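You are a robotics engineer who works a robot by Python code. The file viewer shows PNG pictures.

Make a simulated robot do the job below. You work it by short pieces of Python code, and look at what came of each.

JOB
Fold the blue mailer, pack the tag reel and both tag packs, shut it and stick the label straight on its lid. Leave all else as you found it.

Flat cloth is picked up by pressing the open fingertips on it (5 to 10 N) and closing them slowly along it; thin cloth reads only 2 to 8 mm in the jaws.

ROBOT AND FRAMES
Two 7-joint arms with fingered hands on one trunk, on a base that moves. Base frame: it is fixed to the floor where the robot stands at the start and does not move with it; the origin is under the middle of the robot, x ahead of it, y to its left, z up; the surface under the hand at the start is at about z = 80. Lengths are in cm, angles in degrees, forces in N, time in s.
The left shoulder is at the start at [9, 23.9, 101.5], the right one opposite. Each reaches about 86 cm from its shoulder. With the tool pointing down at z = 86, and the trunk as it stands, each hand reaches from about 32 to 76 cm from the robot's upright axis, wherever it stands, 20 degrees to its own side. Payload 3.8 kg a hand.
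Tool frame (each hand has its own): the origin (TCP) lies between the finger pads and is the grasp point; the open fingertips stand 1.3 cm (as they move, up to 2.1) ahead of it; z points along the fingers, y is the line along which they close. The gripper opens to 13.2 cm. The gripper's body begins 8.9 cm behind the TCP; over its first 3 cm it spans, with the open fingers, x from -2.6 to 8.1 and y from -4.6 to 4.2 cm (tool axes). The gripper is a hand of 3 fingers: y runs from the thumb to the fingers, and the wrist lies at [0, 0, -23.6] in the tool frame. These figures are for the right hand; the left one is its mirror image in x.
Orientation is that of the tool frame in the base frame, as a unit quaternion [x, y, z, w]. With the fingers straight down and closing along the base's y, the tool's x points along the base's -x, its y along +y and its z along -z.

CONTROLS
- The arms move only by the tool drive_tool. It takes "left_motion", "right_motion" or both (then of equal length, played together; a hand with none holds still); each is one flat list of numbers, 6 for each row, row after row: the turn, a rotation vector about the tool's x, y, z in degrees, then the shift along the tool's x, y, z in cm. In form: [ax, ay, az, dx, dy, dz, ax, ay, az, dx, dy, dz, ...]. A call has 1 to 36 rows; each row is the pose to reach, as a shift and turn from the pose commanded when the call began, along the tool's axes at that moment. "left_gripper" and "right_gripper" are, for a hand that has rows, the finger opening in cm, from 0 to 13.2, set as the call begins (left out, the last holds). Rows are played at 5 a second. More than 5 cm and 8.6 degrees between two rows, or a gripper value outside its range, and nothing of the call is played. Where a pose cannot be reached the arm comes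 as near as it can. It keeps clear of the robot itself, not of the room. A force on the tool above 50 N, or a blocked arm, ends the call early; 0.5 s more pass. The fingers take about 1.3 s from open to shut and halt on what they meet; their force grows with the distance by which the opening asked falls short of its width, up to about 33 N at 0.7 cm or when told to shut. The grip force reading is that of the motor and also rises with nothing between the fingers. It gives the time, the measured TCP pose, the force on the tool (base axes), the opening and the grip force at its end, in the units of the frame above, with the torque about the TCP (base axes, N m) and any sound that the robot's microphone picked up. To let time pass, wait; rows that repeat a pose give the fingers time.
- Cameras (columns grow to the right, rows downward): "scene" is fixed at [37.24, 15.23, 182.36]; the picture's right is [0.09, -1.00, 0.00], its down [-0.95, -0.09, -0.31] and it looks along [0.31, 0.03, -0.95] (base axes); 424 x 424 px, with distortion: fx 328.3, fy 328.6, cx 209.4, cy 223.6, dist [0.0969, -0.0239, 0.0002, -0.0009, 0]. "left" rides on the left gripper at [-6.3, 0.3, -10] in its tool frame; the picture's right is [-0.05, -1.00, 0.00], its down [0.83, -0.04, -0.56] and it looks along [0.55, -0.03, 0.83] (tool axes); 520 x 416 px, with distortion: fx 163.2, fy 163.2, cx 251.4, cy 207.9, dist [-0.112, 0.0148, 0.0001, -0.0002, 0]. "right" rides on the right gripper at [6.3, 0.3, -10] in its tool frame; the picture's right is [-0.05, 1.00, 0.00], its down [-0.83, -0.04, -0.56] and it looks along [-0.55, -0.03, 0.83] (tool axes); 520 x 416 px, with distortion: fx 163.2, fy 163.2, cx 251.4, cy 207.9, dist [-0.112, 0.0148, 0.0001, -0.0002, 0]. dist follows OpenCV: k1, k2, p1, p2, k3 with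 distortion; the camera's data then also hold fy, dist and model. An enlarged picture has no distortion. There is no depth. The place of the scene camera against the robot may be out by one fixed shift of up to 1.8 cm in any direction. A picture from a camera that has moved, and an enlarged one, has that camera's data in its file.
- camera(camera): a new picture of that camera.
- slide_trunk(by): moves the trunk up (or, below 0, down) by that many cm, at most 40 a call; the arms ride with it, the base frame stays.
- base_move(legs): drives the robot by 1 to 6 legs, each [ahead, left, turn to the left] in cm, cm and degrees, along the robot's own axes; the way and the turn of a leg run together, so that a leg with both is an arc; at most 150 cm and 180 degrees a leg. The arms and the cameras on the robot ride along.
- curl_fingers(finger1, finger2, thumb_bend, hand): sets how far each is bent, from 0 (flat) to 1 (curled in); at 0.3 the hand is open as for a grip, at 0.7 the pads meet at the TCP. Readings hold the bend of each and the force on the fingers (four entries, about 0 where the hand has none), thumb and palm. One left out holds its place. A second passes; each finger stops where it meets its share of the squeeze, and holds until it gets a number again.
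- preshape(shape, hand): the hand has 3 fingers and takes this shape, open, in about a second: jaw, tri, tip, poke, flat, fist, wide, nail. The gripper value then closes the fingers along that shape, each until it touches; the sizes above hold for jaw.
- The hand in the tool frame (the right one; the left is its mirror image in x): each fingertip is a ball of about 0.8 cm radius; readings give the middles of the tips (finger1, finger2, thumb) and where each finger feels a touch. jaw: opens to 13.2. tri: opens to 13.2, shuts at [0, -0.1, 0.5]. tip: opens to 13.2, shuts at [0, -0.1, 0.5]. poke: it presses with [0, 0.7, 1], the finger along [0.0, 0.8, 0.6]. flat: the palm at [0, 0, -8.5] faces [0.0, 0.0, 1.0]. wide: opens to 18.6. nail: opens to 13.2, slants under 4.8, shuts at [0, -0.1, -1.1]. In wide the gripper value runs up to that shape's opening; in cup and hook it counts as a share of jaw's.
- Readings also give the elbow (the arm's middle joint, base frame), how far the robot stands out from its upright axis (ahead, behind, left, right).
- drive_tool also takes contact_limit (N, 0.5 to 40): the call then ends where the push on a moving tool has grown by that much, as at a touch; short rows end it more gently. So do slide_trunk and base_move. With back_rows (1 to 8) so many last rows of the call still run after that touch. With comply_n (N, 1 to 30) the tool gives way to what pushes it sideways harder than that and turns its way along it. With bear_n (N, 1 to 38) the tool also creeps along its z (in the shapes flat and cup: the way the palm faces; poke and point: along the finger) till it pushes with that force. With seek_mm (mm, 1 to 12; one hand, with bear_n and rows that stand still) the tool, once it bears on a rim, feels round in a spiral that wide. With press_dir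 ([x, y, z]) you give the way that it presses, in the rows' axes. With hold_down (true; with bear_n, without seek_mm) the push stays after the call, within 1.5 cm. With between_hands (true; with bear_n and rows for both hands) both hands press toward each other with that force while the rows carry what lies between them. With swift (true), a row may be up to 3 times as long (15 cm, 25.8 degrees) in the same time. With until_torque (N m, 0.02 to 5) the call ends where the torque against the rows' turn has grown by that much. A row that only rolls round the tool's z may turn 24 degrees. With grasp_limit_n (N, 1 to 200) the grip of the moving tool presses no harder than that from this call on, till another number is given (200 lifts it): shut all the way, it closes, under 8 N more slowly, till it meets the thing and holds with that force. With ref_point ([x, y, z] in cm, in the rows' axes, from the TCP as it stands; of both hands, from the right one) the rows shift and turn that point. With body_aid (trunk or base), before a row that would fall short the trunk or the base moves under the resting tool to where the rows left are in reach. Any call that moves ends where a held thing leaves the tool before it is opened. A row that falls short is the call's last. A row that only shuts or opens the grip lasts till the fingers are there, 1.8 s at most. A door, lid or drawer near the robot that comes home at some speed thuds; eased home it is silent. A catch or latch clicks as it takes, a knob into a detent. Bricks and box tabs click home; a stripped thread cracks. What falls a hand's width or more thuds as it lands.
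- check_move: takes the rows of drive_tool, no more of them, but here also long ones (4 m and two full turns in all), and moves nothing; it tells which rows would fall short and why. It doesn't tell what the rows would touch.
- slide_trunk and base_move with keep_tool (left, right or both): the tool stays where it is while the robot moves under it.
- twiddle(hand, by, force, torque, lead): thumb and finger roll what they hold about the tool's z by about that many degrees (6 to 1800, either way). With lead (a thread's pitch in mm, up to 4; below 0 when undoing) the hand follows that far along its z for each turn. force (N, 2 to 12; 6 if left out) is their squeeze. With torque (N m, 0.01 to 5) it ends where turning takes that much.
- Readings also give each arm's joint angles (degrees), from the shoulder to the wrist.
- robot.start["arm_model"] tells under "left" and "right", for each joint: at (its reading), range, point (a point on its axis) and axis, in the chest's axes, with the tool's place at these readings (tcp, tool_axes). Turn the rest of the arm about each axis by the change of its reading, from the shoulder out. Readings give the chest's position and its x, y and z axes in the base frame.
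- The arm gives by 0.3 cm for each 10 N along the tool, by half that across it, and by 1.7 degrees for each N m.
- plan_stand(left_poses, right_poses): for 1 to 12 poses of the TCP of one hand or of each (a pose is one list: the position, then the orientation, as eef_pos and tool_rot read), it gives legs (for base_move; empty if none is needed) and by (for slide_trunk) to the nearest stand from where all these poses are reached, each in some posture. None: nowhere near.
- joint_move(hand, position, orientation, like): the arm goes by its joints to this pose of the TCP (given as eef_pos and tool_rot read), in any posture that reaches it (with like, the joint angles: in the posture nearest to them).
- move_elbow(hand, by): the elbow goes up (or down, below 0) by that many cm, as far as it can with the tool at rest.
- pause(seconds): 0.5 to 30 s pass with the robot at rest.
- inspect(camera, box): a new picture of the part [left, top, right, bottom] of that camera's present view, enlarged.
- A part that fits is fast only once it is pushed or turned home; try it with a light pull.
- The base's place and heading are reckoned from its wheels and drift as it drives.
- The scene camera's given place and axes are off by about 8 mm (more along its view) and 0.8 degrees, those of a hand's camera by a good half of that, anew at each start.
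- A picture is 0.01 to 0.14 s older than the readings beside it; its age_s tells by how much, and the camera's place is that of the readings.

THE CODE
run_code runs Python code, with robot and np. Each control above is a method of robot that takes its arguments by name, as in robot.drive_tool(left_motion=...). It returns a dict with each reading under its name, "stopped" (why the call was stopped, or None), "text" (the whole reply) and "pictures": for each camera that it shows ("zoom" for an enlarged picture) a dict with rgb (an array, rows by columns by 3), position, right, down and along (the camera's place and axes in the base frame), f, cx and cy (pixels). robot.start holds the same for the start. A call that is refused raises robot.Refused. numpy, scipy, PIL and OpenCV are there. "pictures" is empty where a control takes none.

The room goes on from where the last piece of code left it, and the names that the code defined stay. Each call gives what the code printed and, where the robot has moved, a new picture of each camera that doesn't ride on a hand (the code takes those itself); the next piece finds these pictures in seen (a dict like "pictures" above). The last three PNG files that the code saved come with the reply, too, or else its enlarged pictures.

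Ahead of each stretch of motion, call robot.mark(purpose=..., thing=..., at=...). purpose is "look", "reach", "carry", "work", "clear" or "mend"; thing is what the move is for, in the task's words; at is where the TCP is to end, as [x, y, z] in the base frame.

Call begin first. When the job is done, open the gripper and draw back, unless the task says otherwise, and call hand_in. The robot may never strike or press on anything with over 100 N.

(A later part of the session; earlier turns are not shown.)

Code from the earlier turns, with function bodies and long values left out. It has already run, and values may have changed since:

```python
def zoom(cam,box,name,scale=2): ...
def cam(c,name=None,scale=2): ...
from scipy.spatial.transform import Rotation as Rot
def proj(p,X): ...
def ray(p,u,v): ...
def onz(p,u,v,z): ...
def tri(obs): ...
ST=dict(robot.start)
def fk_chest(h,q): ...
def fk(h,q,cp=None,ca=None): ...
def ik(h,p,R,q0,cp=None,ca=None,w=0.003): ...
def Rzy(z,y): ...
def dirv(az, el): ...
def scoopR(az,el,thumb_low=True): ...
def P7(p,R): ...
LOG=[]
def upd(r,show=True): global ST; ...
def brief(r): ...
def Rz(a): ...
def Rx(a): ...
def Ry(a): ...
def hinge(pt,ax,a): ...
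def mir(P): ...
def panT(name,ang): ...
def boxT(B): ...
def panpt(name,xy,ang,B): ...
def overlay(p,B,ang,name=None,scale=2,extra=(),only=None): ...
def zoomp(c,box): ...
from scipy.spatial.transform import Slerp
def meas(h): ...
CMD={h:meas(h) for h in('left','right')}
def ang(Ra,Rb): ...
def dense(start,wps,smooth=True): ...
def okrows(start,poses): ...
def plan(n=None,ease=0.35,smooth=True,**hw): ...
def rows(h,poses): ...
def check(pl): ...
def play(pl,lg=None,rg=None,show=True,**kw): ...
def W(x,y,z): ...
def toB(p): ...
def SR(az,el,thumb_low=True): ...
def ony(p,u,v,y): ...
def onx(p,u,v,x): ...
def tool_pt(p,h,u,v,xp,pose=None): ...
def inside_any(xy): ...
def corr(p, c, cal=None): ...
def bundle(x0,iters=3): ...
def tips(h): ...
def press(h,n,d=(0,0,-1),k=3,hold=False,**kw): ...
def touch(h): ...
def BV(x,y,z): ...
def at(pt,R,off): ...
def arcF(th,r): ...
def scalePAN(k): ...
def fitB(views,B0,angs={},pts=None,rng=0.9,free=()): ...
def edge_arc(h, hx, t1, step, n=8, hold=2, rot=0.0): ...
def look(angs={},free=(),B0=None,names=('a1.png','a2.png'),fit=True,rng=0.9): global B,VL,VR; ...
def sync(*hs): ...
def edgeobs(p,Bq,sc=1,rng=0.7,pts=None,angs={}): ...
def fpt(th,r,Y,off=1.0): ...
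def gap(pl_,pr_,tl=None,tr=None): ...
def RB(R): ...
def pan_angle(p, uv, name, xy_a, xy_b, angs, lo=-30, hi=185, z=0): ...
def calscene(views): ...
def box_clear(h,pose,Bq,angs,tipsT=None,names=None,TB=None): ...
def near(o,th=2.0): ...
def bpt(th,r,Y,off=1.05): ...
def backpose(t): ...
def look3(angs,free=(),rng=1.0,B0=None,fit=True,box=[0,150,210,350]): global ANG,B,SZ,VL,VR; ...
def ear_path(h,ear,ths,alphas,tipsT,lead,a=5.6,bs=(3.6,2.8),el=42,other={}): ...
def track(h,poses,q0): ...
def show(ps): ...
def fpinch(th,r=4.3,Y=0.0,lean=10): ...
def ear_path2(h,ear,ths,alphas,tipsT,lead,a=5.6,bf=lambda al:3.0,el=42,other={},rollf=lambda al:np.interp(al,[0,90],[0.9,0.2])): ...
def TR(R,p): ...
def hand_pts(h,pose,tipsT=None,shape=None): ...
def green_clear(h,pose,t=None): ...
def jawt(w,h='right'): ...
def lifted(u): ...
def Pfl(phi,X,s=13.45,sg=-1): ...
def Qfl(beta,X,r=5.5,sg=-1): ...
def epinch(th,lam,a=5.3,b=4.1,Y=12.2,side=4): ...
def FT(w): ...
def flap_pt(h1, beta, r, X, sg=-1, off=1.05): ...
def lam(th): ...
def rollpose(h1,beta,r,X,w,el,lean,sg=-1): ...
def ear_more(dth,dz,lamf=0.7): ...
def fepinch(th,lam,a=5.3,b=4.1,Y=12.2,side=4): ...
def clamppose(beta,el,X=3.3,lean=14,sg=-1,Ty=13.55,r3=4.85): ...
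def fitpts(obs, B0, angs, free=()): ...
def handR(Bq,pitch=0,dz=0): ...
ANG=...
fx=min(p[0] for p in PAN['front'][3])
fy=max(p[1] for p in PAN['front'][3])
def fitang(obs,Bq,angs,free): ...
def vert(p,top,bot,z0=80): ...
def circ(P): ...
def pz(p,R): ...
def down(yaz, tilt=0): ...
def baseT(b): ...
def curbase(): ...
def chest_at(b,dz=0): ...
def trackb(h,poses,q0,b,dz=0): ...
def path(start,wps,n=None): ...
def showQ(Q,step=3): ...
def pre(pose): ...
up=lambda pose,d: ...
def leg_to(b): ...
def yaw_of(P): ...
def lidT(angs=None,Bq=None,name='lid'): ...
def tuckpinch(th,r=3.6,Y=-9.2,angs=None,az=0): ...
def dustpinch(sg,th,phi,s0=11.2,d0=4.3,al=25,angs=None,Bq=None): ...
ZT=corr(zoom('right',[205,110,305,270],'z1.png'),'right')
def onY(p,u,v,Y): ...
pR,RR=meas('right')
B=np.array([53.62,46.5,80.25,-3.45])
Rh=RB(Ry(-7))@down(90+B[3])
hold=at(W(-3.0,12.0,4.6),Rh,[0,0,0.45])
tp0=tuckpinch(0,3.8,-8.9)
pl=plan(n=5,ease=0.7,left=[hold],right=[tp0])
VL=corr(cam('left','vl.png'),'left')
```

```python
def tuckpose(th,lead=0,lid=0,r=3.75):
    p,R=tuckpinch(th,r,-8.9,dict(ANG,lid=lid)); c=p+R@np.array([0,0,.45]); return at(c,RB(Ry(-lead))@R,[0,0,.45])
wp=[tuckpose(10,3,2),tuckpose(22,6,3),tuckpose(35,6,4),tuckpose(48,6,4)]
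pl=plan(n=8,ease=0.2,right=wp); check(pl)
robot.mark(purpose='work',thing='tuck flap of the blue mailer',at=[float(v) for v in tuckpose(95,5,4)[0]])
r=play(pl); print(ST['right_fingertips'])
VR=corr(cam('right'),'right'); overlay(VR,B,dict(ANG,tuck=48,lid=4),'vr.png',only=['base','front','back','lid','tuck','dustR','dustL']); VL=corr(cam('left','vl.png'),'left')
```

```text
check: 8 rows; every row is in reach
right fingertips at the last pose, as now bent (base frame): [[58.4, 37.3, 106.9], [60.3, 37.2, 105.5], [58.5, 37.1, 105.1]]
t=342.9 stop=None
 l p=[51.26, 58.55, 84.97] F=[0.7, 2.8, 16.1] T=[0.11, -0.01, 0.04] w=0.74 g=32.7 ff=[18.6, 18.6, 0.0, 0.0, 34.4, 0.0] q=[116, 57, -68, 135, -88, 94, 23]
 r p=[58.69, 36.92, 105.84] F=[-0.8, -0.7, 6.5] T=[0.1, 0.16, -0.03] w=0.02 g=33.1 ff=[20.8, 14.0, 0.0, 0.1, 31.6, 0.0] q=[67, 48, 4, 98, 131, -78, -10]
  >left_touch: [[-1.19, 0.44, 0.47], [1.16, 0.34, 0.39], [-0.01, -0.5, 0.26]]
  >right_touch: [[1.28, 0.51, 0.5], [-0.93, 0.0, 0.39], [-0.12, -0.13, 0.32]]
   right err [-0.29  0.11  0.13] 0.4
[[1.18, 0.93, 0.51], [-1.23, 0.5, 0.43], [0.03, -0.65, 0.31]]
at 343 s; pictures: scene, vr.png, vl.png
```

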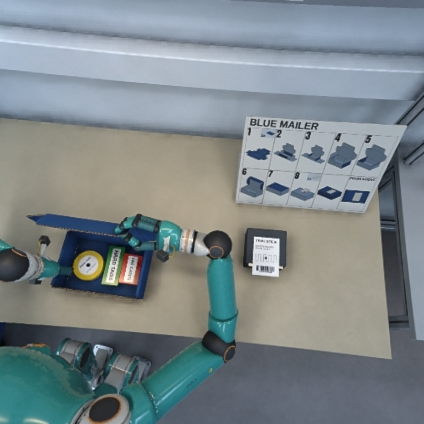

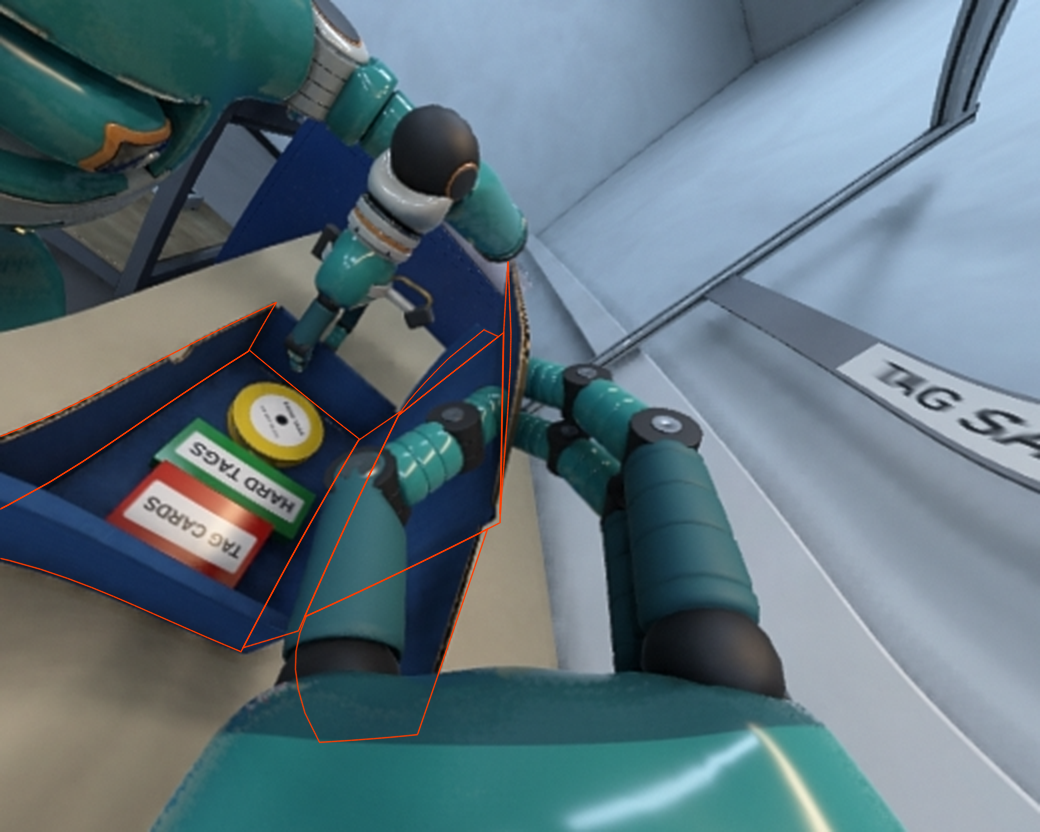

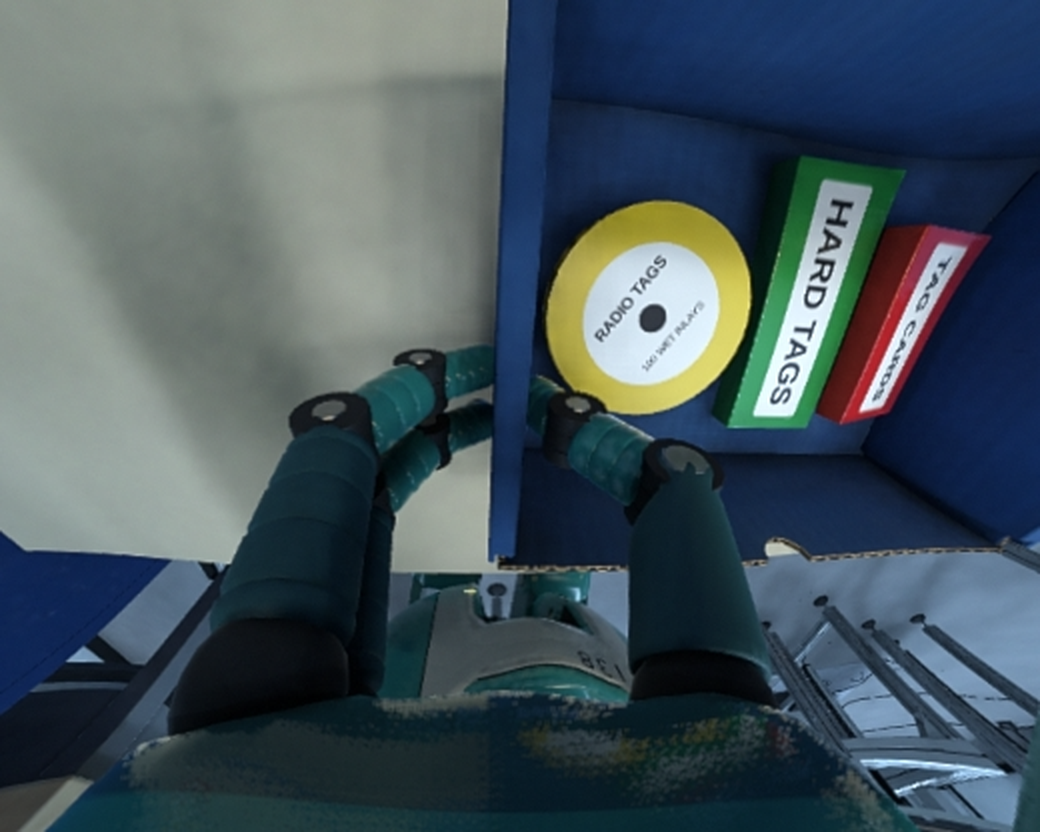

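```python
wp=[tuckpose(62,7,4,3.8),tuckpose(78,7,4,3.8),tuckpose(90,7,4,3.8),tuckpose(99,7,4,3.8)]
pl=plan(n=8,ease=0.2,right=wp); check(pl)
print(near(box_clear('left',meas('left'),B,dict(ANG,tuck=99,lid=5),names=['tuck','lid','dustL']),6), near(box_clear('right',wp[-1],B,dict(ANG,tuck=99,lid=4),names=['lid','dustR']),3))
r=play(pl); print(ST['right_fingertips'])
VR=corr(cam('right'),'right'); overlay(VR,B,dict(ANG,tuck=99,lid=4),'vr.png',only=['base','front','back','lid','tuck','dustR','dustL'])
```

```text
check: 8 rows; every row is in reach
right fingertips at the last pose, as now bent (base frame): [[56.5, 37.5, 103.2], [58.9, 37.2, 103.3], [58.1, 37.2, 101.9]]
{'tuck': (2.6, 47), 'lid': (4.4, 45), 'dustL': (4.3, 45), 'table': (3.5, 12)} {'lid': (1.8, 12), 'dustR': (1.4, 32)}
t=344.2 stop=stopped in row 4 (right hand): the arm was blocked (forearm on something outside); the commanded pose is now the measured one
 l p=[51.3, 58.59, 85.01] F=[-2.4, 0.5, 5.8] T=[0.02, -0.01, 0.0] w=0.74 g=32.4 ff=[17.3, 16.5, 0.1, 0.1, 33.8, 0.0] q=[116, 57, -68, 135, -88, 94, 23]
 r p=[58.39, 36.94, 105.42] F=[-1.5, 0.9, 0.8] T=[0.16, 0.21, 0.06] w=0.03 g=33.1 ff=[22.4, 12.4, 0.0, 0.1, 34.1, 0.0] q=[66, 47, 5, 100, 130, -79, -18]
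  >left_touch: [[-1.19, 0.4, 0.38], [1.07, 0.41, 0.37], [-0.02, -0.62, 0.3]]
  >right_touch: [[1.3, 0.49, 0.52], [-1.02, -0.05, 0.41], [-0.13, -0.04, 0.29]]
[[1.18, 0.93, 0.51], [-1.23, 0.5, 0.43], [-0.02, -0.68, 0.35]]
at 344 s; hardest press of base, trunk or arm so far: 50 N; pictures: scene, vr.png
```

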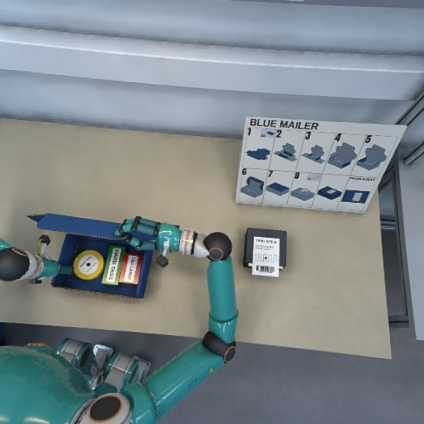

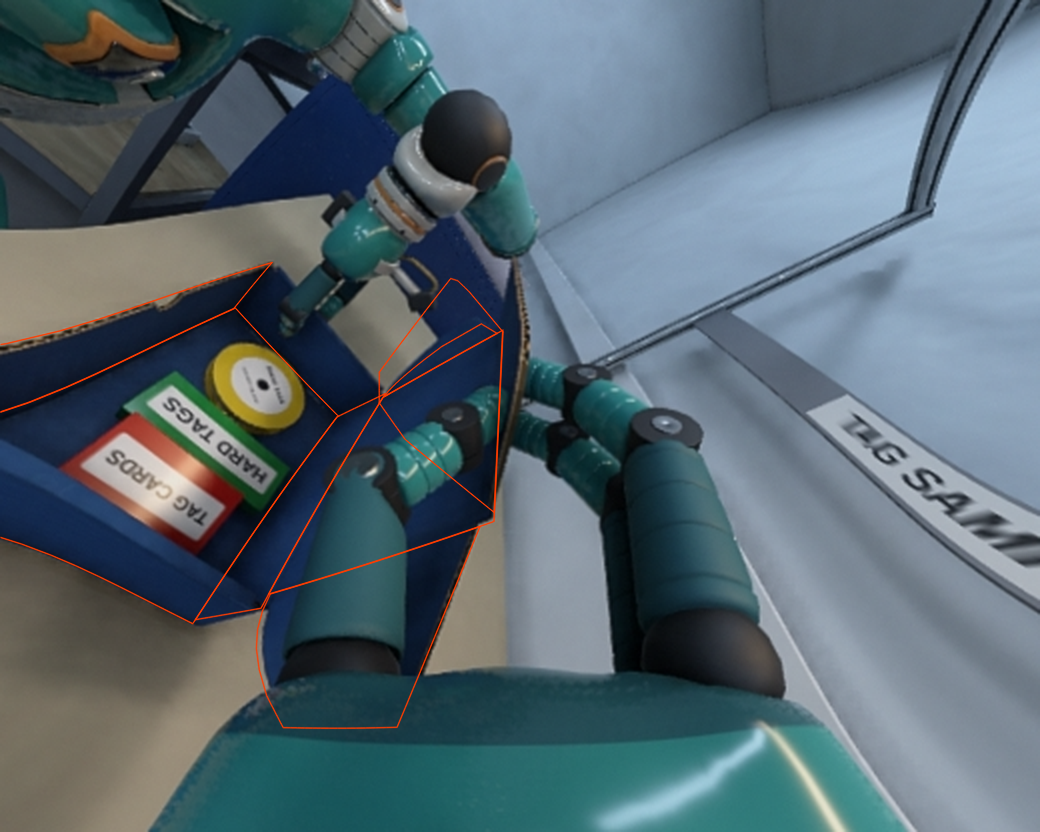

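```python
print(r['text'])
for l in LOG[-6:]: print(l['t'],l['right_elbow'],l['left_elbow'])
zoom('scene',[170,220,290,400],'z1.png')
```

```text
t: 344.2
left_eef_pos: [51.3, 58.59, 85.01]
left_tool_rot: [0.031, 0.997, -0.005, 0.068]
left_force: [-2.4, 0.5, 5.8]
left_wrist_torque: [0.02, -0.01, 0.0]
left_width: 0.74
left_finger_force: 32.4
left_shape: jaw
left_bend: [0.7, 0.7, 0.67]
left_finger forces: [17.3, 16.5, 0.1, 0.1, 33.8, 0.0]
left_fingertips: [[-1.17, 0.89, 0.39], [1.21, 0.88, 0.39], [-0.02, -1.08, 0.28]]
left_touch: [[-1.19, 0.4, 0.38], [1.07, 0.41, 0.37], [-0.02, -0.62, 0.3]]
left_joint angles: [115.6, 57.3, -67.7, 135.3, -88.5, 94.1, 22.6]
left_elbow: [58.69, 86.88, 106.96]
right_eef_pos: [58.39, 36.94, 105.42]
right_tool_rot: [0.189, 0.686, 0.688, -0.143]
right_force: [-1.5, 0.9, 0.8]
right_wrist_torque: [0.16, 0.21, 0.06]
right_width: 0.03
right_finger_force: 33.1
right_shape: jaw
right_bend: [0.69, 0.72, 0.72]
right_finger forces: [22.4, 12.4, 0.0, 0.1, 34.1, 0.0]
right_fingertips: [[1.18, 0.93, 0.51], [-1.23, 0.5, 0.43], [-0.02, -0.68, 0.35]]
right_touch: [[1.3, 0.49, 0.52], [-1.02, -0.05, 0.41], [-0.13, -0.04, 0.29]]
right_joint angles: [66.5, 47.0, 5.3, 99.5, 129.7, -79.1, -17.7]
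right_elbow: [34.39, 10.58, 86.28]
right joints allow a turn about the tool's z of: [210.0, -170.0]
the right forearm leant on something, up to 51 N
trunk travel left (down, up): [-33.5, 14.6]
robot x, y, heading: [13.43, 57.9, -11.9]
stands out: [57.5, 28.2, 43.7, 49.3]
chest position: [18.04, 57.18, 103.39]
chest axes: [[0.8461, -0.1792, -0.502], [0.2069, 0.9784, -0.0006], [0.4913, -0.1033, 0.8648]]
hardest press of base, trunk or arm so far: 50 N
stops so far: 1
stopped in row 4 (right hand): the arm was blocked (forearm on something outside); the commanded pose is now the measured one
336.7 [33.53, 5.68, 96.99] [58.22, 86.78, 111.09]
338.2 [35.94, 8.88, 92.19] [58.7, 86.91, 107.32]
340.1 [36.24, 8.67, 92.44] [58.77, 86.87, 107.54]
340.9 [36.19, 8.48, 92.08] [58.69, 86.88, 106.96]
342.9 [34.41, 10.34, 86.57] [58.69, 86.88, 106.96]
344.2 [34.39, 10.58, 86.28] [58.69, 86.88, 106.96]
at 344 s; hardest press of base, trunk or arm so far: 50 N; pictures: z1.png
```

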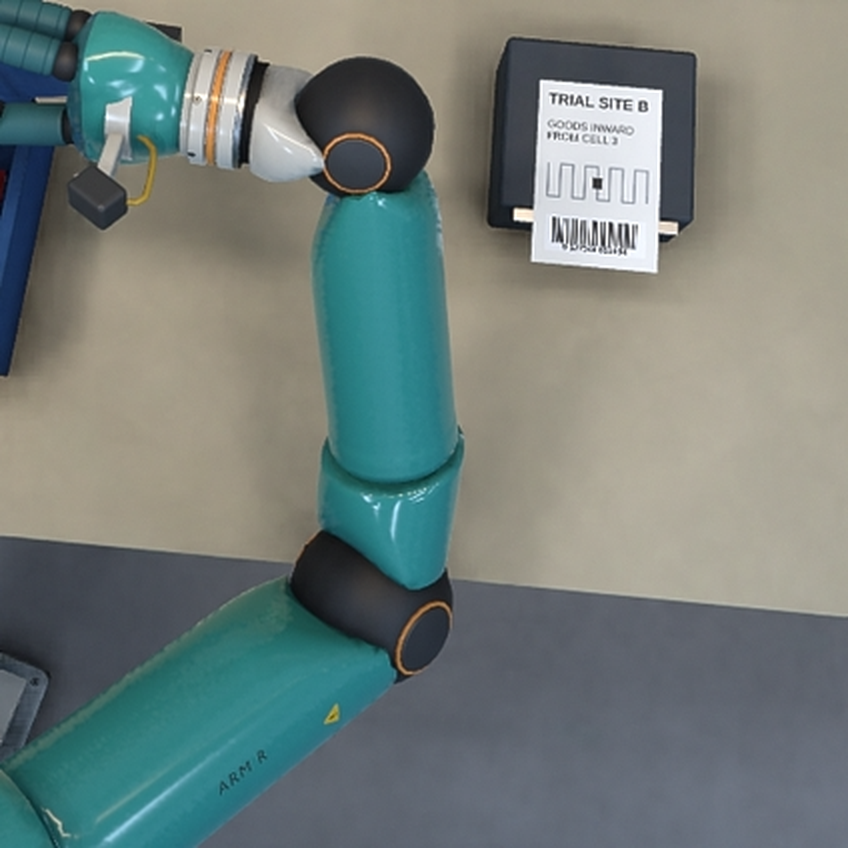

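```python
robot.mark(purpose='mend',thing='right elbow off the table edge',at=[float(v) for v in meas('right')[0]])
r=upd(robot.move_elbow(hand='right',by=14)); print(ST['right_elbow']); sync()
r=press('left',16,k=2,hold=True)
wp=[tuckpose(66,7,4,3.8),tuckpose(78,7,4,3.8),tuckpose(90,7,4,3.8),tuckpose(99,7,4,3.8)]
pl=plan(n=7,ease=0.2,right=wp)
showQ(trackb('right',pl['right'],ST['right_joint angles'],curbase()),2)
```

```text
t=345.7 stop=None
 l p=[51.37, 58.64, 84.96] F=[0.2, 0.3, 4.6] T=[0.04, 0.0, 0.03] w=0.74 g=32.8 ff=[17.0, 16.6, 0.0, 0.0, 33.2, 0.0] q=[116, 57, -68, 135, -89, 94, 22]
 r p=[58.5, 36.82, 105.54] F=[-0.8, 0.6, 1.4] T=[0.09, 0.15, -0.02] w=0.03 g=32.8 ff=[21.0, 13.2, 0.0, 0.1, 32.8, 0.1] q=[73, 75, -26, 100, 164, -62, -45]
  >left_touch: [[-1.28, 0.33, 0.44], [1.09, 0.45, 0.48], [-0.05, -0.65, 0.36]]
  >right_touch: [[1.29, 0.46, 0.44], [-1.01, -0.02, 0.41], [-0.15, -0.16, 0.26]]
[29.69, 3.34, 98.26]
t=346.4 stop=None
 l p=[51.41, 58.56, 84.96] F=[0.6, 2.9, 16.1] T=[0.07, 0.02, 0.03] w=0.75 g=33.1 ff=[18.2, 17.9, 0.1, 0.0, 34.4, 0.0] q=[115, 57, -68, 135, -89, 94, 23]
 r p=[58.47, 36.82, 105.54] F=[-0.7, 1.1, 1.2] T=[0.09, 0.18, 0.03] w=0.03 g=32.8 ff=[21.0, 12.9, 0.0, 0.0, 33.1, 0.1] q=[73, 75, -26, 100, 163, -62, -44]
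  >left_touch: [[-1.17, 0.41, 0.35], [1.09, 0.39, 0.34], [-0.01, -0.43, 0.27]]
  >right_touch: [[1.33, 0.55, 0.49], [-0.94, -0.01, 0.44], [-0.12, -0.12, 0.31]]
0 [ 72  74 -25 100 162 -62 -49] 0.01 [30.  3. 97.]
2 [ 69  72 -21 101 159 -63 -61] 0.01 [30.  4. 96.]
4 [ 66  69 -18 101 156 -64 -72] 0.01 [30.  4. 94.]
6 [ 65  66 -16 101 153 -65 -82] 0.01 [30.  5. 93.]
at 346 s; hardest press of base, trunk or arm so far: 50 N; pictures: scene
```

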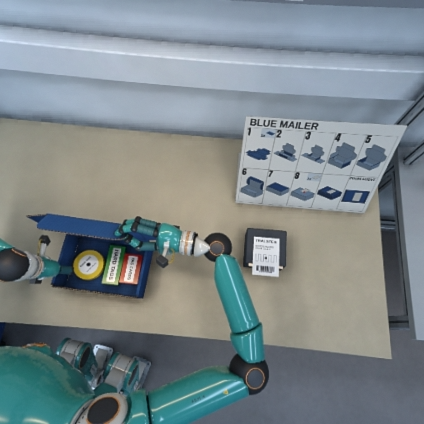

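```python
robot.mark(purpose='work',thing='tuck flap of the blue mailer',at=[float(v) for v in wp[-1][0]])
r=play(pl); print(ST['right_fingertips'],ST['right_elbow'])
VR=corr(cam('right'),'right'); overlay(VR,B,dict(ANG,tuck=99,lid=4),'vr.png',only=['base','front','back','lid','tuck','dustR','dustL'])
```

```text
t=348.3 stop=None
 l p=[51.4, 58.56, 84.95] F=[0.4, 2.3, 17.4] T=[0.09, 0.0, 0.06] w=0.77 g=33.3 ff=[18.4, 18.1, 0.0, 0.0, 35.0, 0.0] q=[115, 57, -68, 135, -89, 94, 23]
 r p=[57.81, 36.89, 102.59] F=[-0.1, 2.4, 3.1] T=[0.09, 0.09, -0.06] w=0.0 g=33.1 ff=[18.4, 14.2, 0.1, 0.1, 29.7, 0.1] q=[62, 56, -4, 100, 141, -72, -72]
  >left_touch: [[-1.13, 0.43, 0.34], [1.1, 0.33, 0.46], [0.04, -0.51, 0.22]]
  >right_touch: [[1.17, 0.4, 0.42], [-1.08, 0.03, 0.53], [-0.11, -0.11, 0.31]]
   right err [-0.16  0.02 -0.03] 0.4
[[1.19, 0.84, 0.48], [-1.16, 0.54, 0.52], [0.0, -0.61, 0.32]] [30.84, 7.34, 88.15]
at 348 s; hardest press of base, trunk or arm so far: 50 N; pictures: scene, vr.png
```

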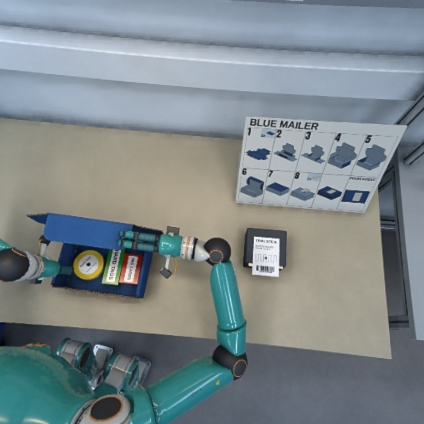

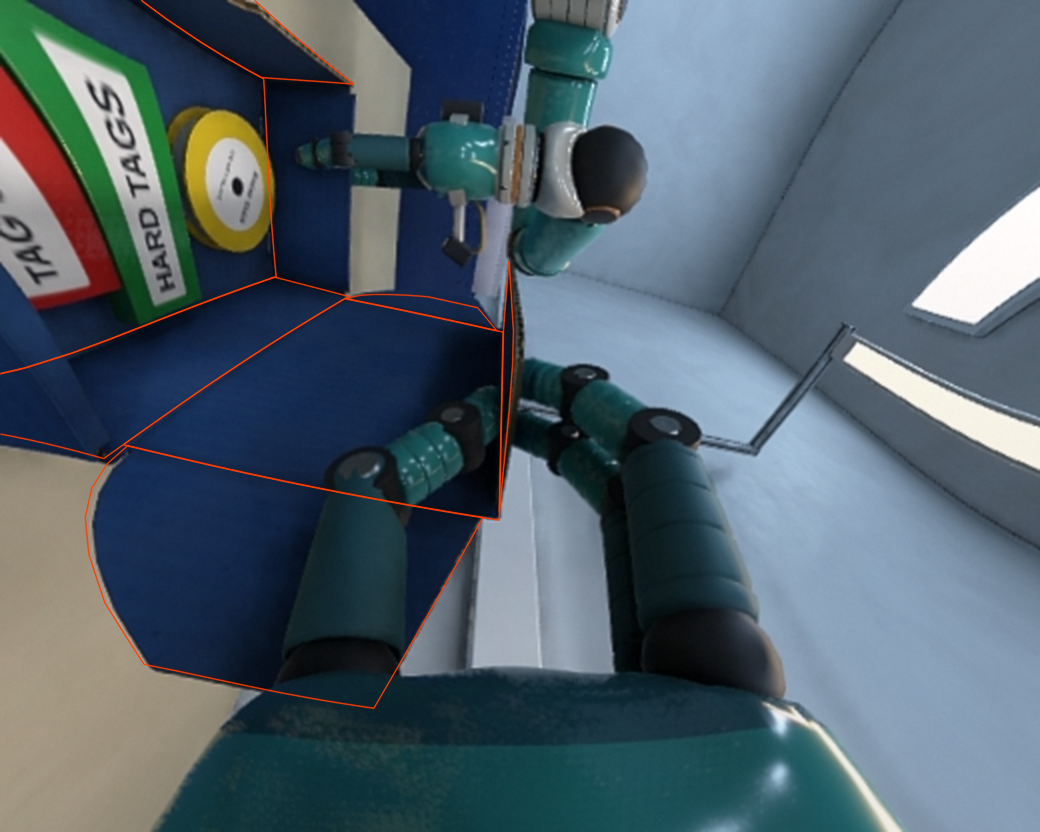

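```python
def chest_at(b,dz=0):
    c=curbase(); Ti=np.linalg.inv(baseT(c)); cp=(Ti@np.r_[ST['chest position'],1])[:3]+np.array([-0.39*dz,0,0.9*dz]); C=Ry(-0.73*dz)@Ti[:3,:3]@np.array(ST['chest axes']).T
    T=baseT(b); return (T@np.r_[cp,1])[:3],(T[:3,:3]@C).T
def dustpinch(sg,th,phi,s0=11.2,d0=4.3,al=25,angs=None,Bq=None,inner=False,lead=0):
    a=dict(ANG if angs is None else angs); nm='dustL' if sg>0 else 'dustR'; a[nm]=th; a['lid']=180-a['back']-phi
    T=lidT(a,Bq,nm); p=(T@np.array([15.4114+s0,sg*(11.1946+d0),0,1.]))[:3]
    a[nm]=th+lead; T=lidT(a,Bq,nm); u=T[:3,0]; f=sg*T[:3,1]; nn=T[:3,2]
    c,s=np.cos(np.radians(al)),np.sin(np.radians(al))
    return at(p,Rzy(-(c*u+s*f),-nn if inner else nn),[0,0,0.45])
seq=[(0,94.7),(30,92),(60,87),(92,80),(92,65),(92,50)]
for bx,dz in ((0,0),(0,8),(4,8),(4,13),(-2,4)):
    b=np.array([bx,49.6,-3.4]); print('=== base',bx,'dz',dz)
    for h,sg,inn,q0 in (('left',1,False,[117,82,-73,86,-79,97,44]),('left',1,True,[117,82,-73,86,-79,97,-130]),('right',-1,False,[110,82,-73,86,100,-97,-140])):
        P=[dustpinch(sg,t,p,inner=inn) for t,p in seq]; P2=[P[0]]+path(P[0],P[1:])
        Q=trackb(h,P2,q0,b,dz); print(h,inn,'maxerr',round(max(e for _,e,_ in Q),2)); showQ(Q,100)
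for inn in (False,True):
  for tk in (25,35,45):
    print(inn,tk,[ (t,near(box_clear('left',dustpinch(1,t,p,inner=inn),B,dict(ANG,tuck=tk,dustL=t,lid=94.7-p),jawt(0.2,'left'),names=['tuck','lid','outL','front']),1.5)) for t,p in seq])
```

```text
=== base 0 dz 0
left False maxerr 0.37
0 [123  56 -65  55 -65  99  34] 0.12 [ 40.  83. 111.]
16 [  90   51  -50  144 -163  115  172] 0.37 [39. 86. 95.]
left True maxerr 0.62
0 [ 123   56  -64   55  -65   99 -145] 0.13 [ 40.  83. 111.]
16 [ 119   61  -83  144 -149  104   20] 0.62 [ 40.  86. 109.]
right False maxerr 0.74
0 [ 123   56  -63   55  114 -100 -145] 0.12 [ 36.  11. 111.]
16 [ 118   61  -81  144   30 -105   18] 0.74 [ 35.   9. 108.]
=== base 0 dz 8
left False maxerr 3.08
0 [112  49 -67  47 -67  94  27] 0.18 [ 38.  82. 115.]
16 [  79   52  -54  137 -164  102  172] 3.08 [ 34.  89. 101.]
left True maxerr 0.19
0 [ 112   49  -66   47  -67   94 -153] 0.19 [ 38.  82. 115.]
16 [ 105   57  -90  137 -164   98   21] 0.06 [ 37.  87. 112.]
right False maxerr 0.17
0 [ 112   50  -65   47  112  -94 -153] 0.17 [ 34.  13. 115.]
16 [102  57 -87 138  15 -99  19] 0.03 [ 32.   8. 110.]
=== base 4 dz 8
left False maxerr 3.74
0 [110  58 -67  65 -65  90  35] 0.07 [ 41.  86. 115.]
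16 [  78   50  -53  143 -164  109  172] 3.74 [ 38.  88. 100.]
left True maxerr 0.07
0 [ 110   58  -66   65  -65   90 -144] 0.07 [ 41.  86. 115.]
16 [ 106   54  -92  144 -164  106   25] 0.05 [ 41.  85. 112.]
right False maxerr 0.3
0 [ 109   58  -65   65  115  -90 -145] 0.06 [ 36.   9. 115.]
16 [ 103   55  -90  144   15 -106   23] 0.3 [ 36.   9. 111.]
=== base 4 dz 13
left False maxerr 5.6
0 [103  53 -68  59 -66  87  31] 0.1 [ 40.  85. 118.]
16 [  72   51  -56  137 -164  100  172] 5.6 [ 35.  89. 104.]
left True maxerr 0.3
0 [ 103   53  -67   59  -66   87 -149] 0.1 [ 40.  85. 118.]
16 [ 115   47 -114  137 -164   98   43] 0.3 [ 41.  81. 121.]
right False maxerr 0.09
0 [ 102   53  -66   59  113  -87 -150] 0.09 [ 35.  10. 118.]
16 [  91   53  -90  138    6 -101   20] 0.03 [ 34.   9. 111.]
=== base -2 dz 4
left False maxerr 1.25
0 [119  48 -66  41 -68  98  25] 0.25 [ 38.  80. 114.]
16 [  85   53  -53  138 -164  105  172] 1.25 [34. 88. 98.]
left True maxerr 0.26
0 [ 119   48  -66   41  -68   99 -154] 0.26 [ 38.  80. 114.]
16 [ 111   60  -86  138 -158   98   18] 0.03 [ 36.  87. 110.]
right False maxerr 0.24
0 [ 119   48  -65   41  111  -99 -154] 0.24 [ 34.  15. 113.]
16 [110  60 -85 139  22 -98  17] 0.03 [ 31.   8. 110.]
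False 25 [(0, {}), (30, {}), (60, {}), (92, {}), (92, {}), (92, {})]
False 35 [(0, {}), (30, {}), (60, {}), (92, {}), (92, {}), (92, {})]
False 45 [(0, {}), (30, {}), (60, {}), (92, {'tuck': (0.9, 22)}), (92, {'tuck': (0.9, 22)}), (92, {'tuck': (0.9, 22)})]
True 25 [(0, {}), (30, {}), (60, {}), (92, {}), (92, {}), (92, {})]
True 35 [(0, {}), (30, {}), (60, {}), (92, {}), (92, {}), (92, {})]
True 45 [(0, {}), (30, {}), (60, {}), (92, {}), (92, {}), (92, {})]
at 348 s; hardest press of base, trunk or arm so far: 50 N; pictures: none, as the robot has not moved
```

```python
cur=CMD['right']
P=[(cur[0]+BV(0,-dy,dz),RB(Rx(-a))@cur[1]) for dy,dz,a in [(0.6,0,0),(2.0,0.2,0),(3.8,0.8,3),(5.8,2.2,10),(7.3,3.6,17)]]
print(P[-1][1][:,2]); check({'right':P})
robot.mark(purpose='clear',thing='tuck flap of the blue mailer',at=[float(v) for v in P[-1][0]])
r=play({'right':P},rg=3.0); print(ST['right_elbow'])
VR=corr(cam('right'),'right'); overlay(VR,B,dict(ANG,tuck=35,lid=0),'vr.png',only=['base','front','back','lid','tuck','dustR','dustL'])
SZ=corr(zoom('scene',[10,170,190,350],'z1.png'),'scene')
```

```text
[ 0.06  0.95 -0.29]
check: 5 rows; every row is in reach
right fingertips at the last pose, as now bent (base frame): [[56.1, 30.3, 106.5], [58.5, 30.2, 106.8], [57.7, 29.7, 105.5]]
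t=349.8 stop=None
 l p=[51.41, 58.55, 84.95] F=[-0.9, 2.6, 15.9] T=[0.1, 0.04, 0.03] w=0.78 g=33.3 ff=[18.4, 18.0, 0.1, 0.0, 34.5, 0.0] q=[115, 57, -68, 135, -89, 94, 23]
 r p=[57.33, 29.63, 105.99] F=[1.3, 0.8, -0.3] T=[-0.01, -0.01, 0.05] w=2.81 g=0.1 ff=[0.0, 0.0, 0.1, 0.1, 0.1, 0.0] q=[73, 69, -6, 91, 140, -87, -68]
  >left_touch: [[-1.24, 0.41, 0.38], [1.11, 0.38, 0.44], [0.01, -0.5, 0.16]]
   right err [-0.21  0.05 -0.23] 0.3
[31.18, 4.69, 96.62]
at 350 s; hardest press of base, trunk or arm so far: 50 N; pictures: scene, vr.png, z1.png
```

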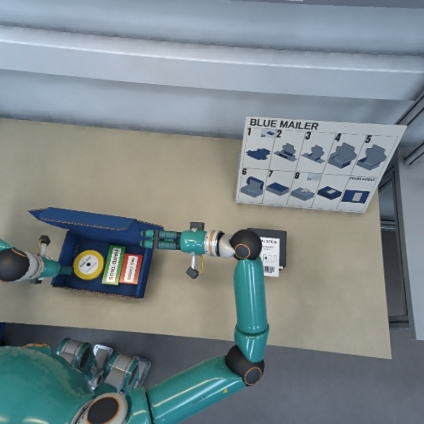

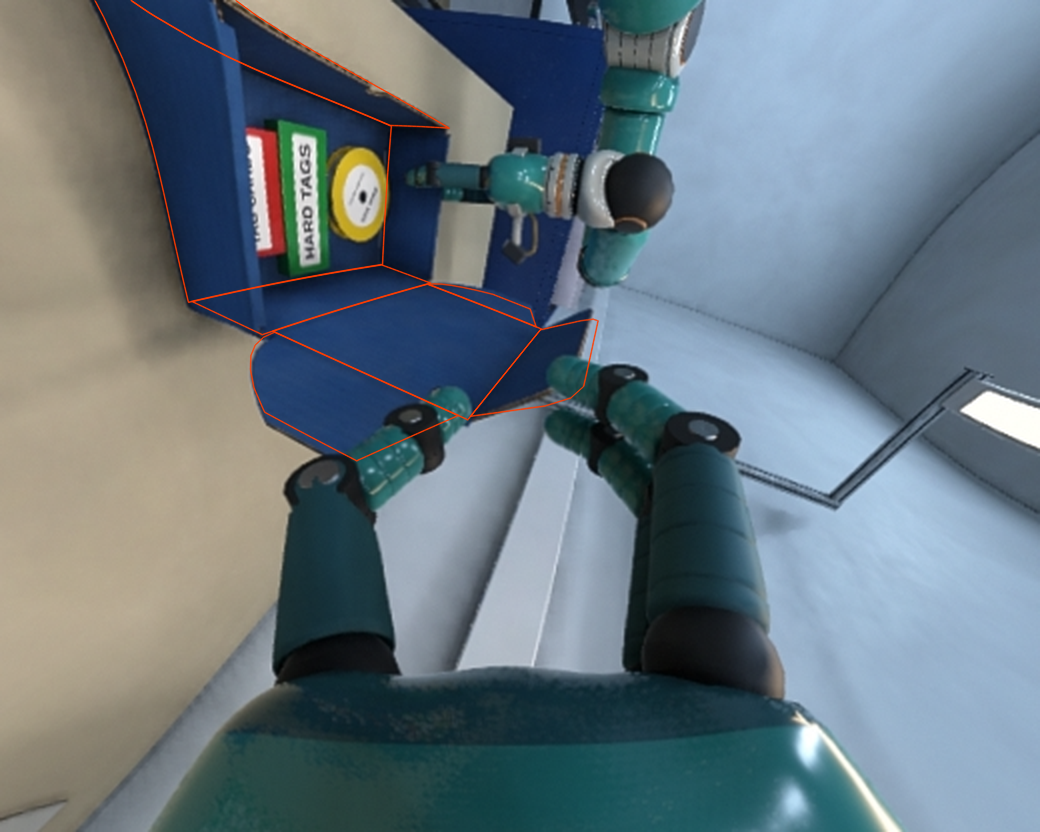

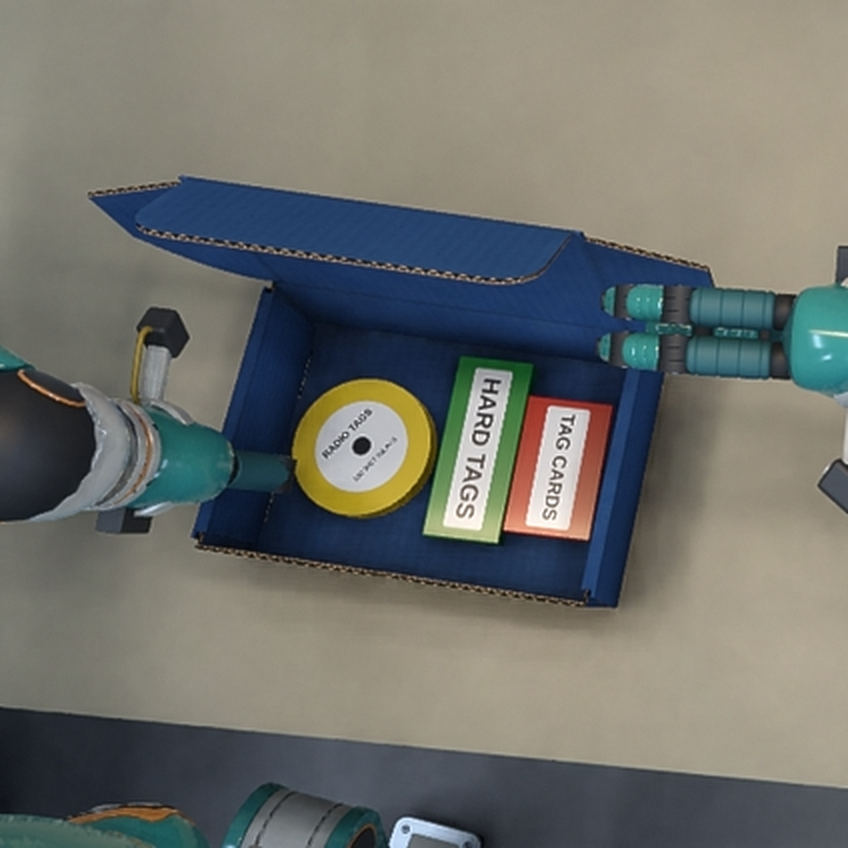

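```python
ANG['tuck']=42; sync('left'); cur=meas('left'); CMD['left']=up(cur,-0.5)
robot.mark(purpose='clear',thing='left wall of the blue mailer',at=[float(v) for v in cur[0]+[0,0,8]])
r=play({'left':[up(cur,0.2),up(cur,1.2)]},lg=3.4)
r=upd(robot.slide_trunk(by=7)); sync(); print(ST['chest position'],ST['chest axes'],tips('left'))
assert tips('left')[:,2].min()>10
DB=np.array([1.0,49.6,-3.4]); robot.mark(purpose='reach',thing='dust flaps of the blue mailer',at=[float(v) for v in dustpinch(1,0,94.7,inner=True)[0]])
r=upd(robot.base_move(legs=[leg_to(DB)])); sync(); print(curbase(),ST['left_elbow'],ST['right_elbow'])
VL=corr(cam('left'),'left'); overlay(VL,B,ANG,'vl.png',only=['base','front','back','outL','outR','lid','tuck','dustR','dustL'])
VR=corr(cam('right'),'right'); overlay(VR,B,ANG,'vr.png',only=['base','front','back','outL','outR','lid','tuck','dustR','dustL'])
```

```text
t=351.1 stop=None
 l p=[51.49, 58.57, 86.02] F=[0.8, -0.1, -0.9] T=[0.0, 0.02, -0.01] w=3.36 g=0.0 ff=[0.1, 0.0, 0.0, 0.0, 0.2, 0.2] q=[116, 58, -67, 135, -87, 95, 22]
 r p=[57.45, 29.61, 106.15] F=[0.4, 0.4, 0.1] T=[-0.01, 0.01, -0.04] w=2.86 g=0.0 ff=[0.0, 0.1, 0.0, 0.0, 0.0, 0.0] q=[73, 69, -6, 91, 140, -87, -68]
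   left err [ 0.08  0.02 -0.13] 0.3
t=352.5 stop=None
 l p=[51.49, 58.63, 92.81] F=[0.3, -0.9, 0.2] T=[0.0, 0.02, 0.0] w=3.36 g=0.1 ff=[0.0, 0.1, 0.0, 0.1, 0.0, 0.0] q=[98, 51, -55, 132, -91, 104, 18]
 r p=[57.54, 29.51, 113.09] F=[0.1, 0.3, 0.5] T=[-0.01, -0.02, -0.01] w=2.86 g=0.0 ff=[0.0, 0.0, 0.0, 0.0, 0.0, 0.1] q=[70, 50, 9, 86, 122, -102, -58]
[16.4, 57.42, 110.55] [[0.8992, -0.1905, -0.3939], [0.2073, 0.9783, 0.0001], [0.3853, -0.0817, 0.9192]] [[-1.68 14.39 12.23]
 [-3.96 14.46 11.89]
 [-2.8   9.4  12.17]]
t=354.4 stop=None
 l p=[38.61, 55.96, 93.05] F=[0.6, -1.1, 0.2] T=[0.01, 0.02, 0.02] w=3.36 g=0.0 ff=[0.0, 0.0, 0.0, 0.0, 0.0, 0.0] q=[99, 51, -55, 132, -91, 104, 19]
 r p=[48.86, 27.98, 113.18] F=[0.0, -0.1, 0.2] T=[-0.03, -0.02, 0.02] w=2.86 g=0.0 ff=[0.0, 0.1, 0.1, 0.0, 0.0, 0.1] q=[70, 50, 9, 86, 122, -102, -58]
[ 0.93 49.69 -3.6 ] [40.23, 84.58, 110.1] [29.45, 5.31, 99.58]
at 354 s; hardest press of base, trunk or arm so far: 50 N; pictures: scene, vl.png, vr.png
```

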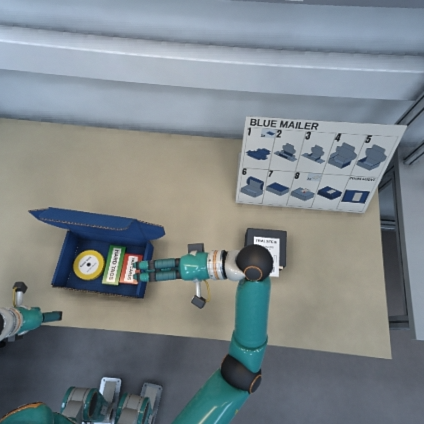

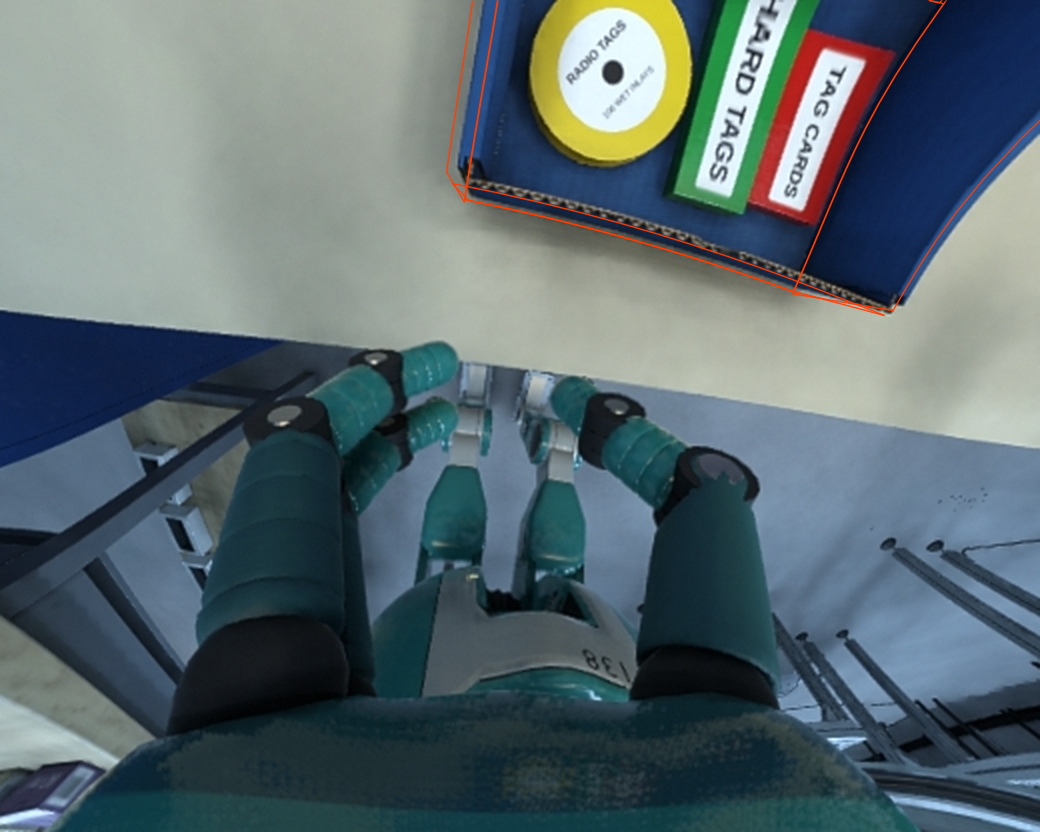

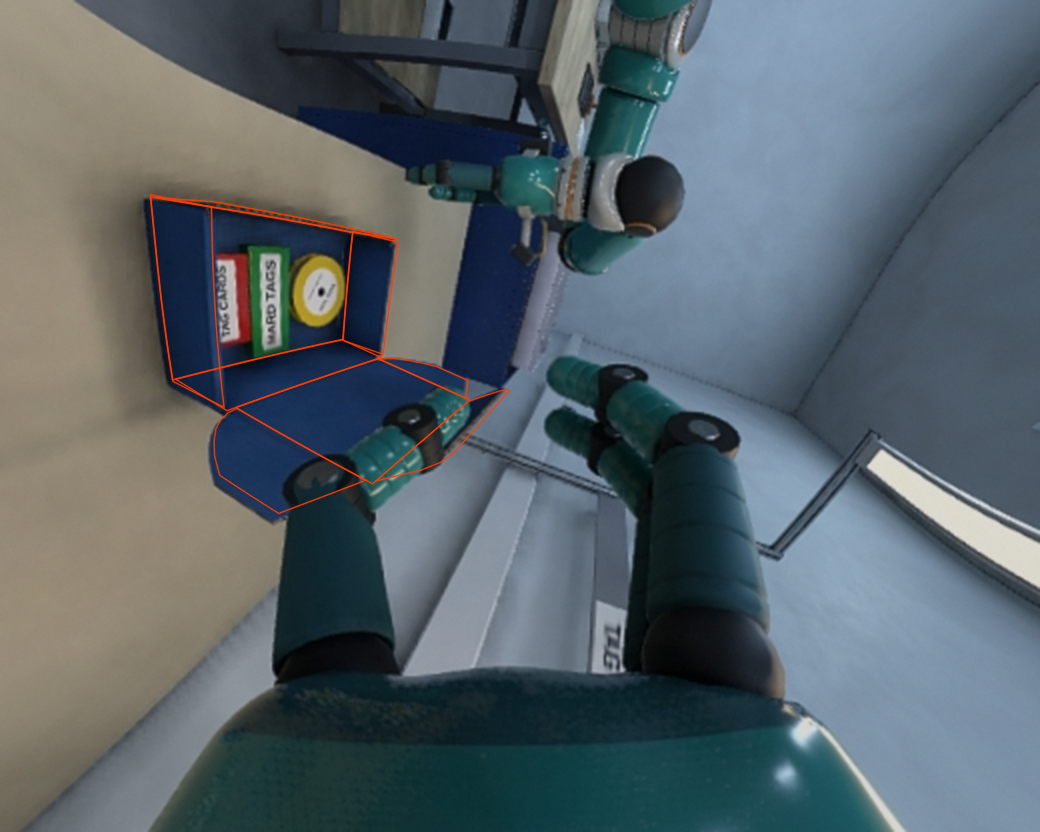

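```python
ob=[(VL,467,183,'front',(fx,fy,-0.05)),(VL,890,310,'front',(fx,-fy,-0.05)),(VR,275,521,'dustR',(27.81,-17.67)),(VR,214,481,'dustR',(22.14,-17.67)),(VR,145,201,'outR',(-8.03,-12.2,-0.15)),(VR,168,385,'outR',(8.03,-12.2,-0.15)),(VR,393,240,'front',(fx,fy))]
B,_a=fitpts(ob,B,ANG,())
AL=30; S0,D0=11.1,4.3
dL0=dustpinch(1,0,94.7,S0,D0,AL,inner=True); dR0=dustpinch(-1,0,94.7,S0,D0,AL)
back=lambda pose,d:(pose[0]-pose[1][:,2]*d,pose[1])
hL=back(dL0,6); hR=back(dR0,6); print(toB(hL[0]),toB(hR[0]),hL[1].round(2),hR[1].round(2))
def mid(a,b,u,p=None):
    R=Slerp([0,1],Rot.from_matrix([a[1],b[1]]))(u).as_matrix(); return (a[0]+(b[0]-a[0])*u if p is None else p,R)
print(ang(CMD['left'][1],hL[1]),ang(CMD['right'][1],hR[1]))
wl=[mid(CMD['left'],hL,0.45,W(-4,18,21)),mid(CMD['left'],hL,0.8,W(5.5,20,25.5)),hL]
wr=[mid(CMD['right'],hR,0.5,W(2,-20,29.5)),mid(CMD['right'],hR,0.8,W(7,-19.8,26.5)),hR]
pl=plan(left=wl,right=wr); check(pl)
for a,b in zip(pl['left'],pl['right']): print(toB(a[0]),toB(b[0]),near(box_clear('left',a,B,ANG,jawt(3.4,'left')),2.5),near(box_clear('right',b,B,ANG,jawt(3.4)),2.5))
showQ(trackb('left',pl['left']+[dL0],ST['left_joint angles'],curbase()),4);showQ(trackb('right',pl['right']+[dR0],ST['right_joint angles'],curbase()),4)
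```

```text
ptfit [53.95 46.11 80.25 -3.02] {} [0.25 0.09 0.06 0.13 0.3  0.09 0.11]
[ 9.87 18.72 24.13] [  9.87 -18.72  24.13] [[ 0.    1.   -0.1 ]
 [ 0.87 -0.05 -0.5 ]
 [-0.5  -0.08 -0.86]] [[-0.09 -1.   -0.04]
 [-0.86  0.05  0.5 ]
 [-0.5   0.08 -0.86]]
98.98062664544761 76.42117376219733
check: 14 rows; every row is in reach
left fingertips at the last pose, as now bent (base frame): [[67.0, 62.7, 104.3], [67.1, 64.8, 103.1], [62.1, 64.1, 104.2]]
right fingertips at the last pose, as now bent (base frame): [[60.3, 26.3, 103.4], [60.5, 28.3, 104.7], [65.1, 27.0, 103.8]]
[-14.5   10.44  13.88] [ -3.62 -18.66  32.66] {} {}
[-12.93  12.02  15.1 ] [ -2.97 -18.98  32.32] {} {}
[-11.14  13.66  16.43] [ -2.2  -19.29  31.89] {} {}
[-9.19 15.23 17.8 ] [ -1.29 -19.58  31.39] {} {}
[-7.1  16.62 19.16] [ -0.28 -19.82  30.81] {} {}
[-4.91 17.69 20.49] [  0.83 -19.97  30.18] {} {}
[-2.63 18.4  21.8 ] [  2.  -20.   29.5] {} {}
[-0.27 19.03 23.23] [  3.31 -19.96  28.75] {} {}
[ 2.02 19.54 24.5 ] [  4.73 -19.91  27.94] {} {}
[ 4.13 19.88 25.31] [  6.1  -19.84  27.1 ] {} {}
[ 5.96 20.   25.49] [  7.3  -19.77  26.29] {} {}
[ 7.51 19.75 25.24] [  8.31 -19.49  25.5 ] {} {}
[ 8.81 19.25 24.76] [  9.17 -19.1   24.77] {} {}
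[ 9.87 18.72 24.13] [  9.87 -18.72  24.13] {} {}
0 [ 98  56 -52 131 -91 103   9] 0.02 [ 39.  87. 110.]
4 [ 91  71 -40 120 -85  95 -42] 0.02 [ 34.  94. 112.]
8 [ 94  66 -35  91 -79  98 -96] 0.03 [ 36.  92. 112.]
12 [ 102   54  -38   58  -80  105 -140] 0.04 [ 40.  85. 113.]
14 [  98   49  -39   58  -81  100 -145] 0.03 [ 40.  84. 110.]
0 [  73   50    8   83  121 -105  -62] 0.01 [ 30.   6. 100.]
4 [  84   51   -2   68  115 -115  -89] 0.03 [ 33.   7. 105.]
8 [  98   53  -24   53  108 -115 -124] 0.03 [ 35.   9. 111.]
12 [ 104   48  -32   47   95 -111 -148] 0.01 [ 36.  12. 113.]
14 [  97   46  -33   55   93 -104 -148] 0.03 [ 36.  12. 109.]
at 354 s; hardest press of base, trunk or arm so far: 50 N; pictures: scene
```

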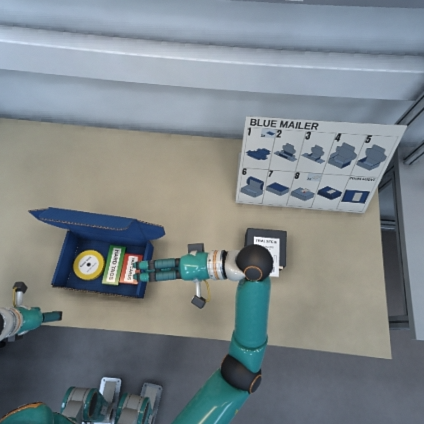

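```python
r=play(pl,lg=3.4,rg=3.4); print(ST['left_elbow'],ST['right_elbow'])
ON=['base','front','back','outL','outR','lid','tuck','dustR','dustL']
VL=corr(cam('left'),'left'); overlay(VL,B,ANG,'vl.png',only=ON)
VR=corr(cam('right'),'right'); overlay(VR,B,ANG,'vr.png',only=ON)
```

```text
t=357.7 stop=None
 l p=[64.54, 64.18, 104.18] F=[-0.5, -0.1, -0.2] T=[-0.01, 0.0, 0.0] w=3.36 g=0.1 ff=[0.0, 0.0, 0.0, 0.0, 0.0, 0.0] q=[105, 52, -42, 51, -78, 104, -149]
 r p=[62.83, 26.94, 104.34] F=[-0.2, -0.3, -0.2] T=[-0.01, -0.02, 0.02] w=3.28 g=0.1 ff=[0.0, 0.1, 0.0, 0.0, 0.0, 0.0] q=[106, 50, -41, 47, 100, -106, -152]
   left err [-0.24 -0.1  -0.2 ] 0.2
   right err [ 0.02  0.04 -0.04] 0.4
[40.24, 83.91, 113.6] [36.32, 11.73, 113.92]
at 358 s; hardest press of base, trunk or arm so far: 50 N; pictures: scene, vl.png, vr.png
```

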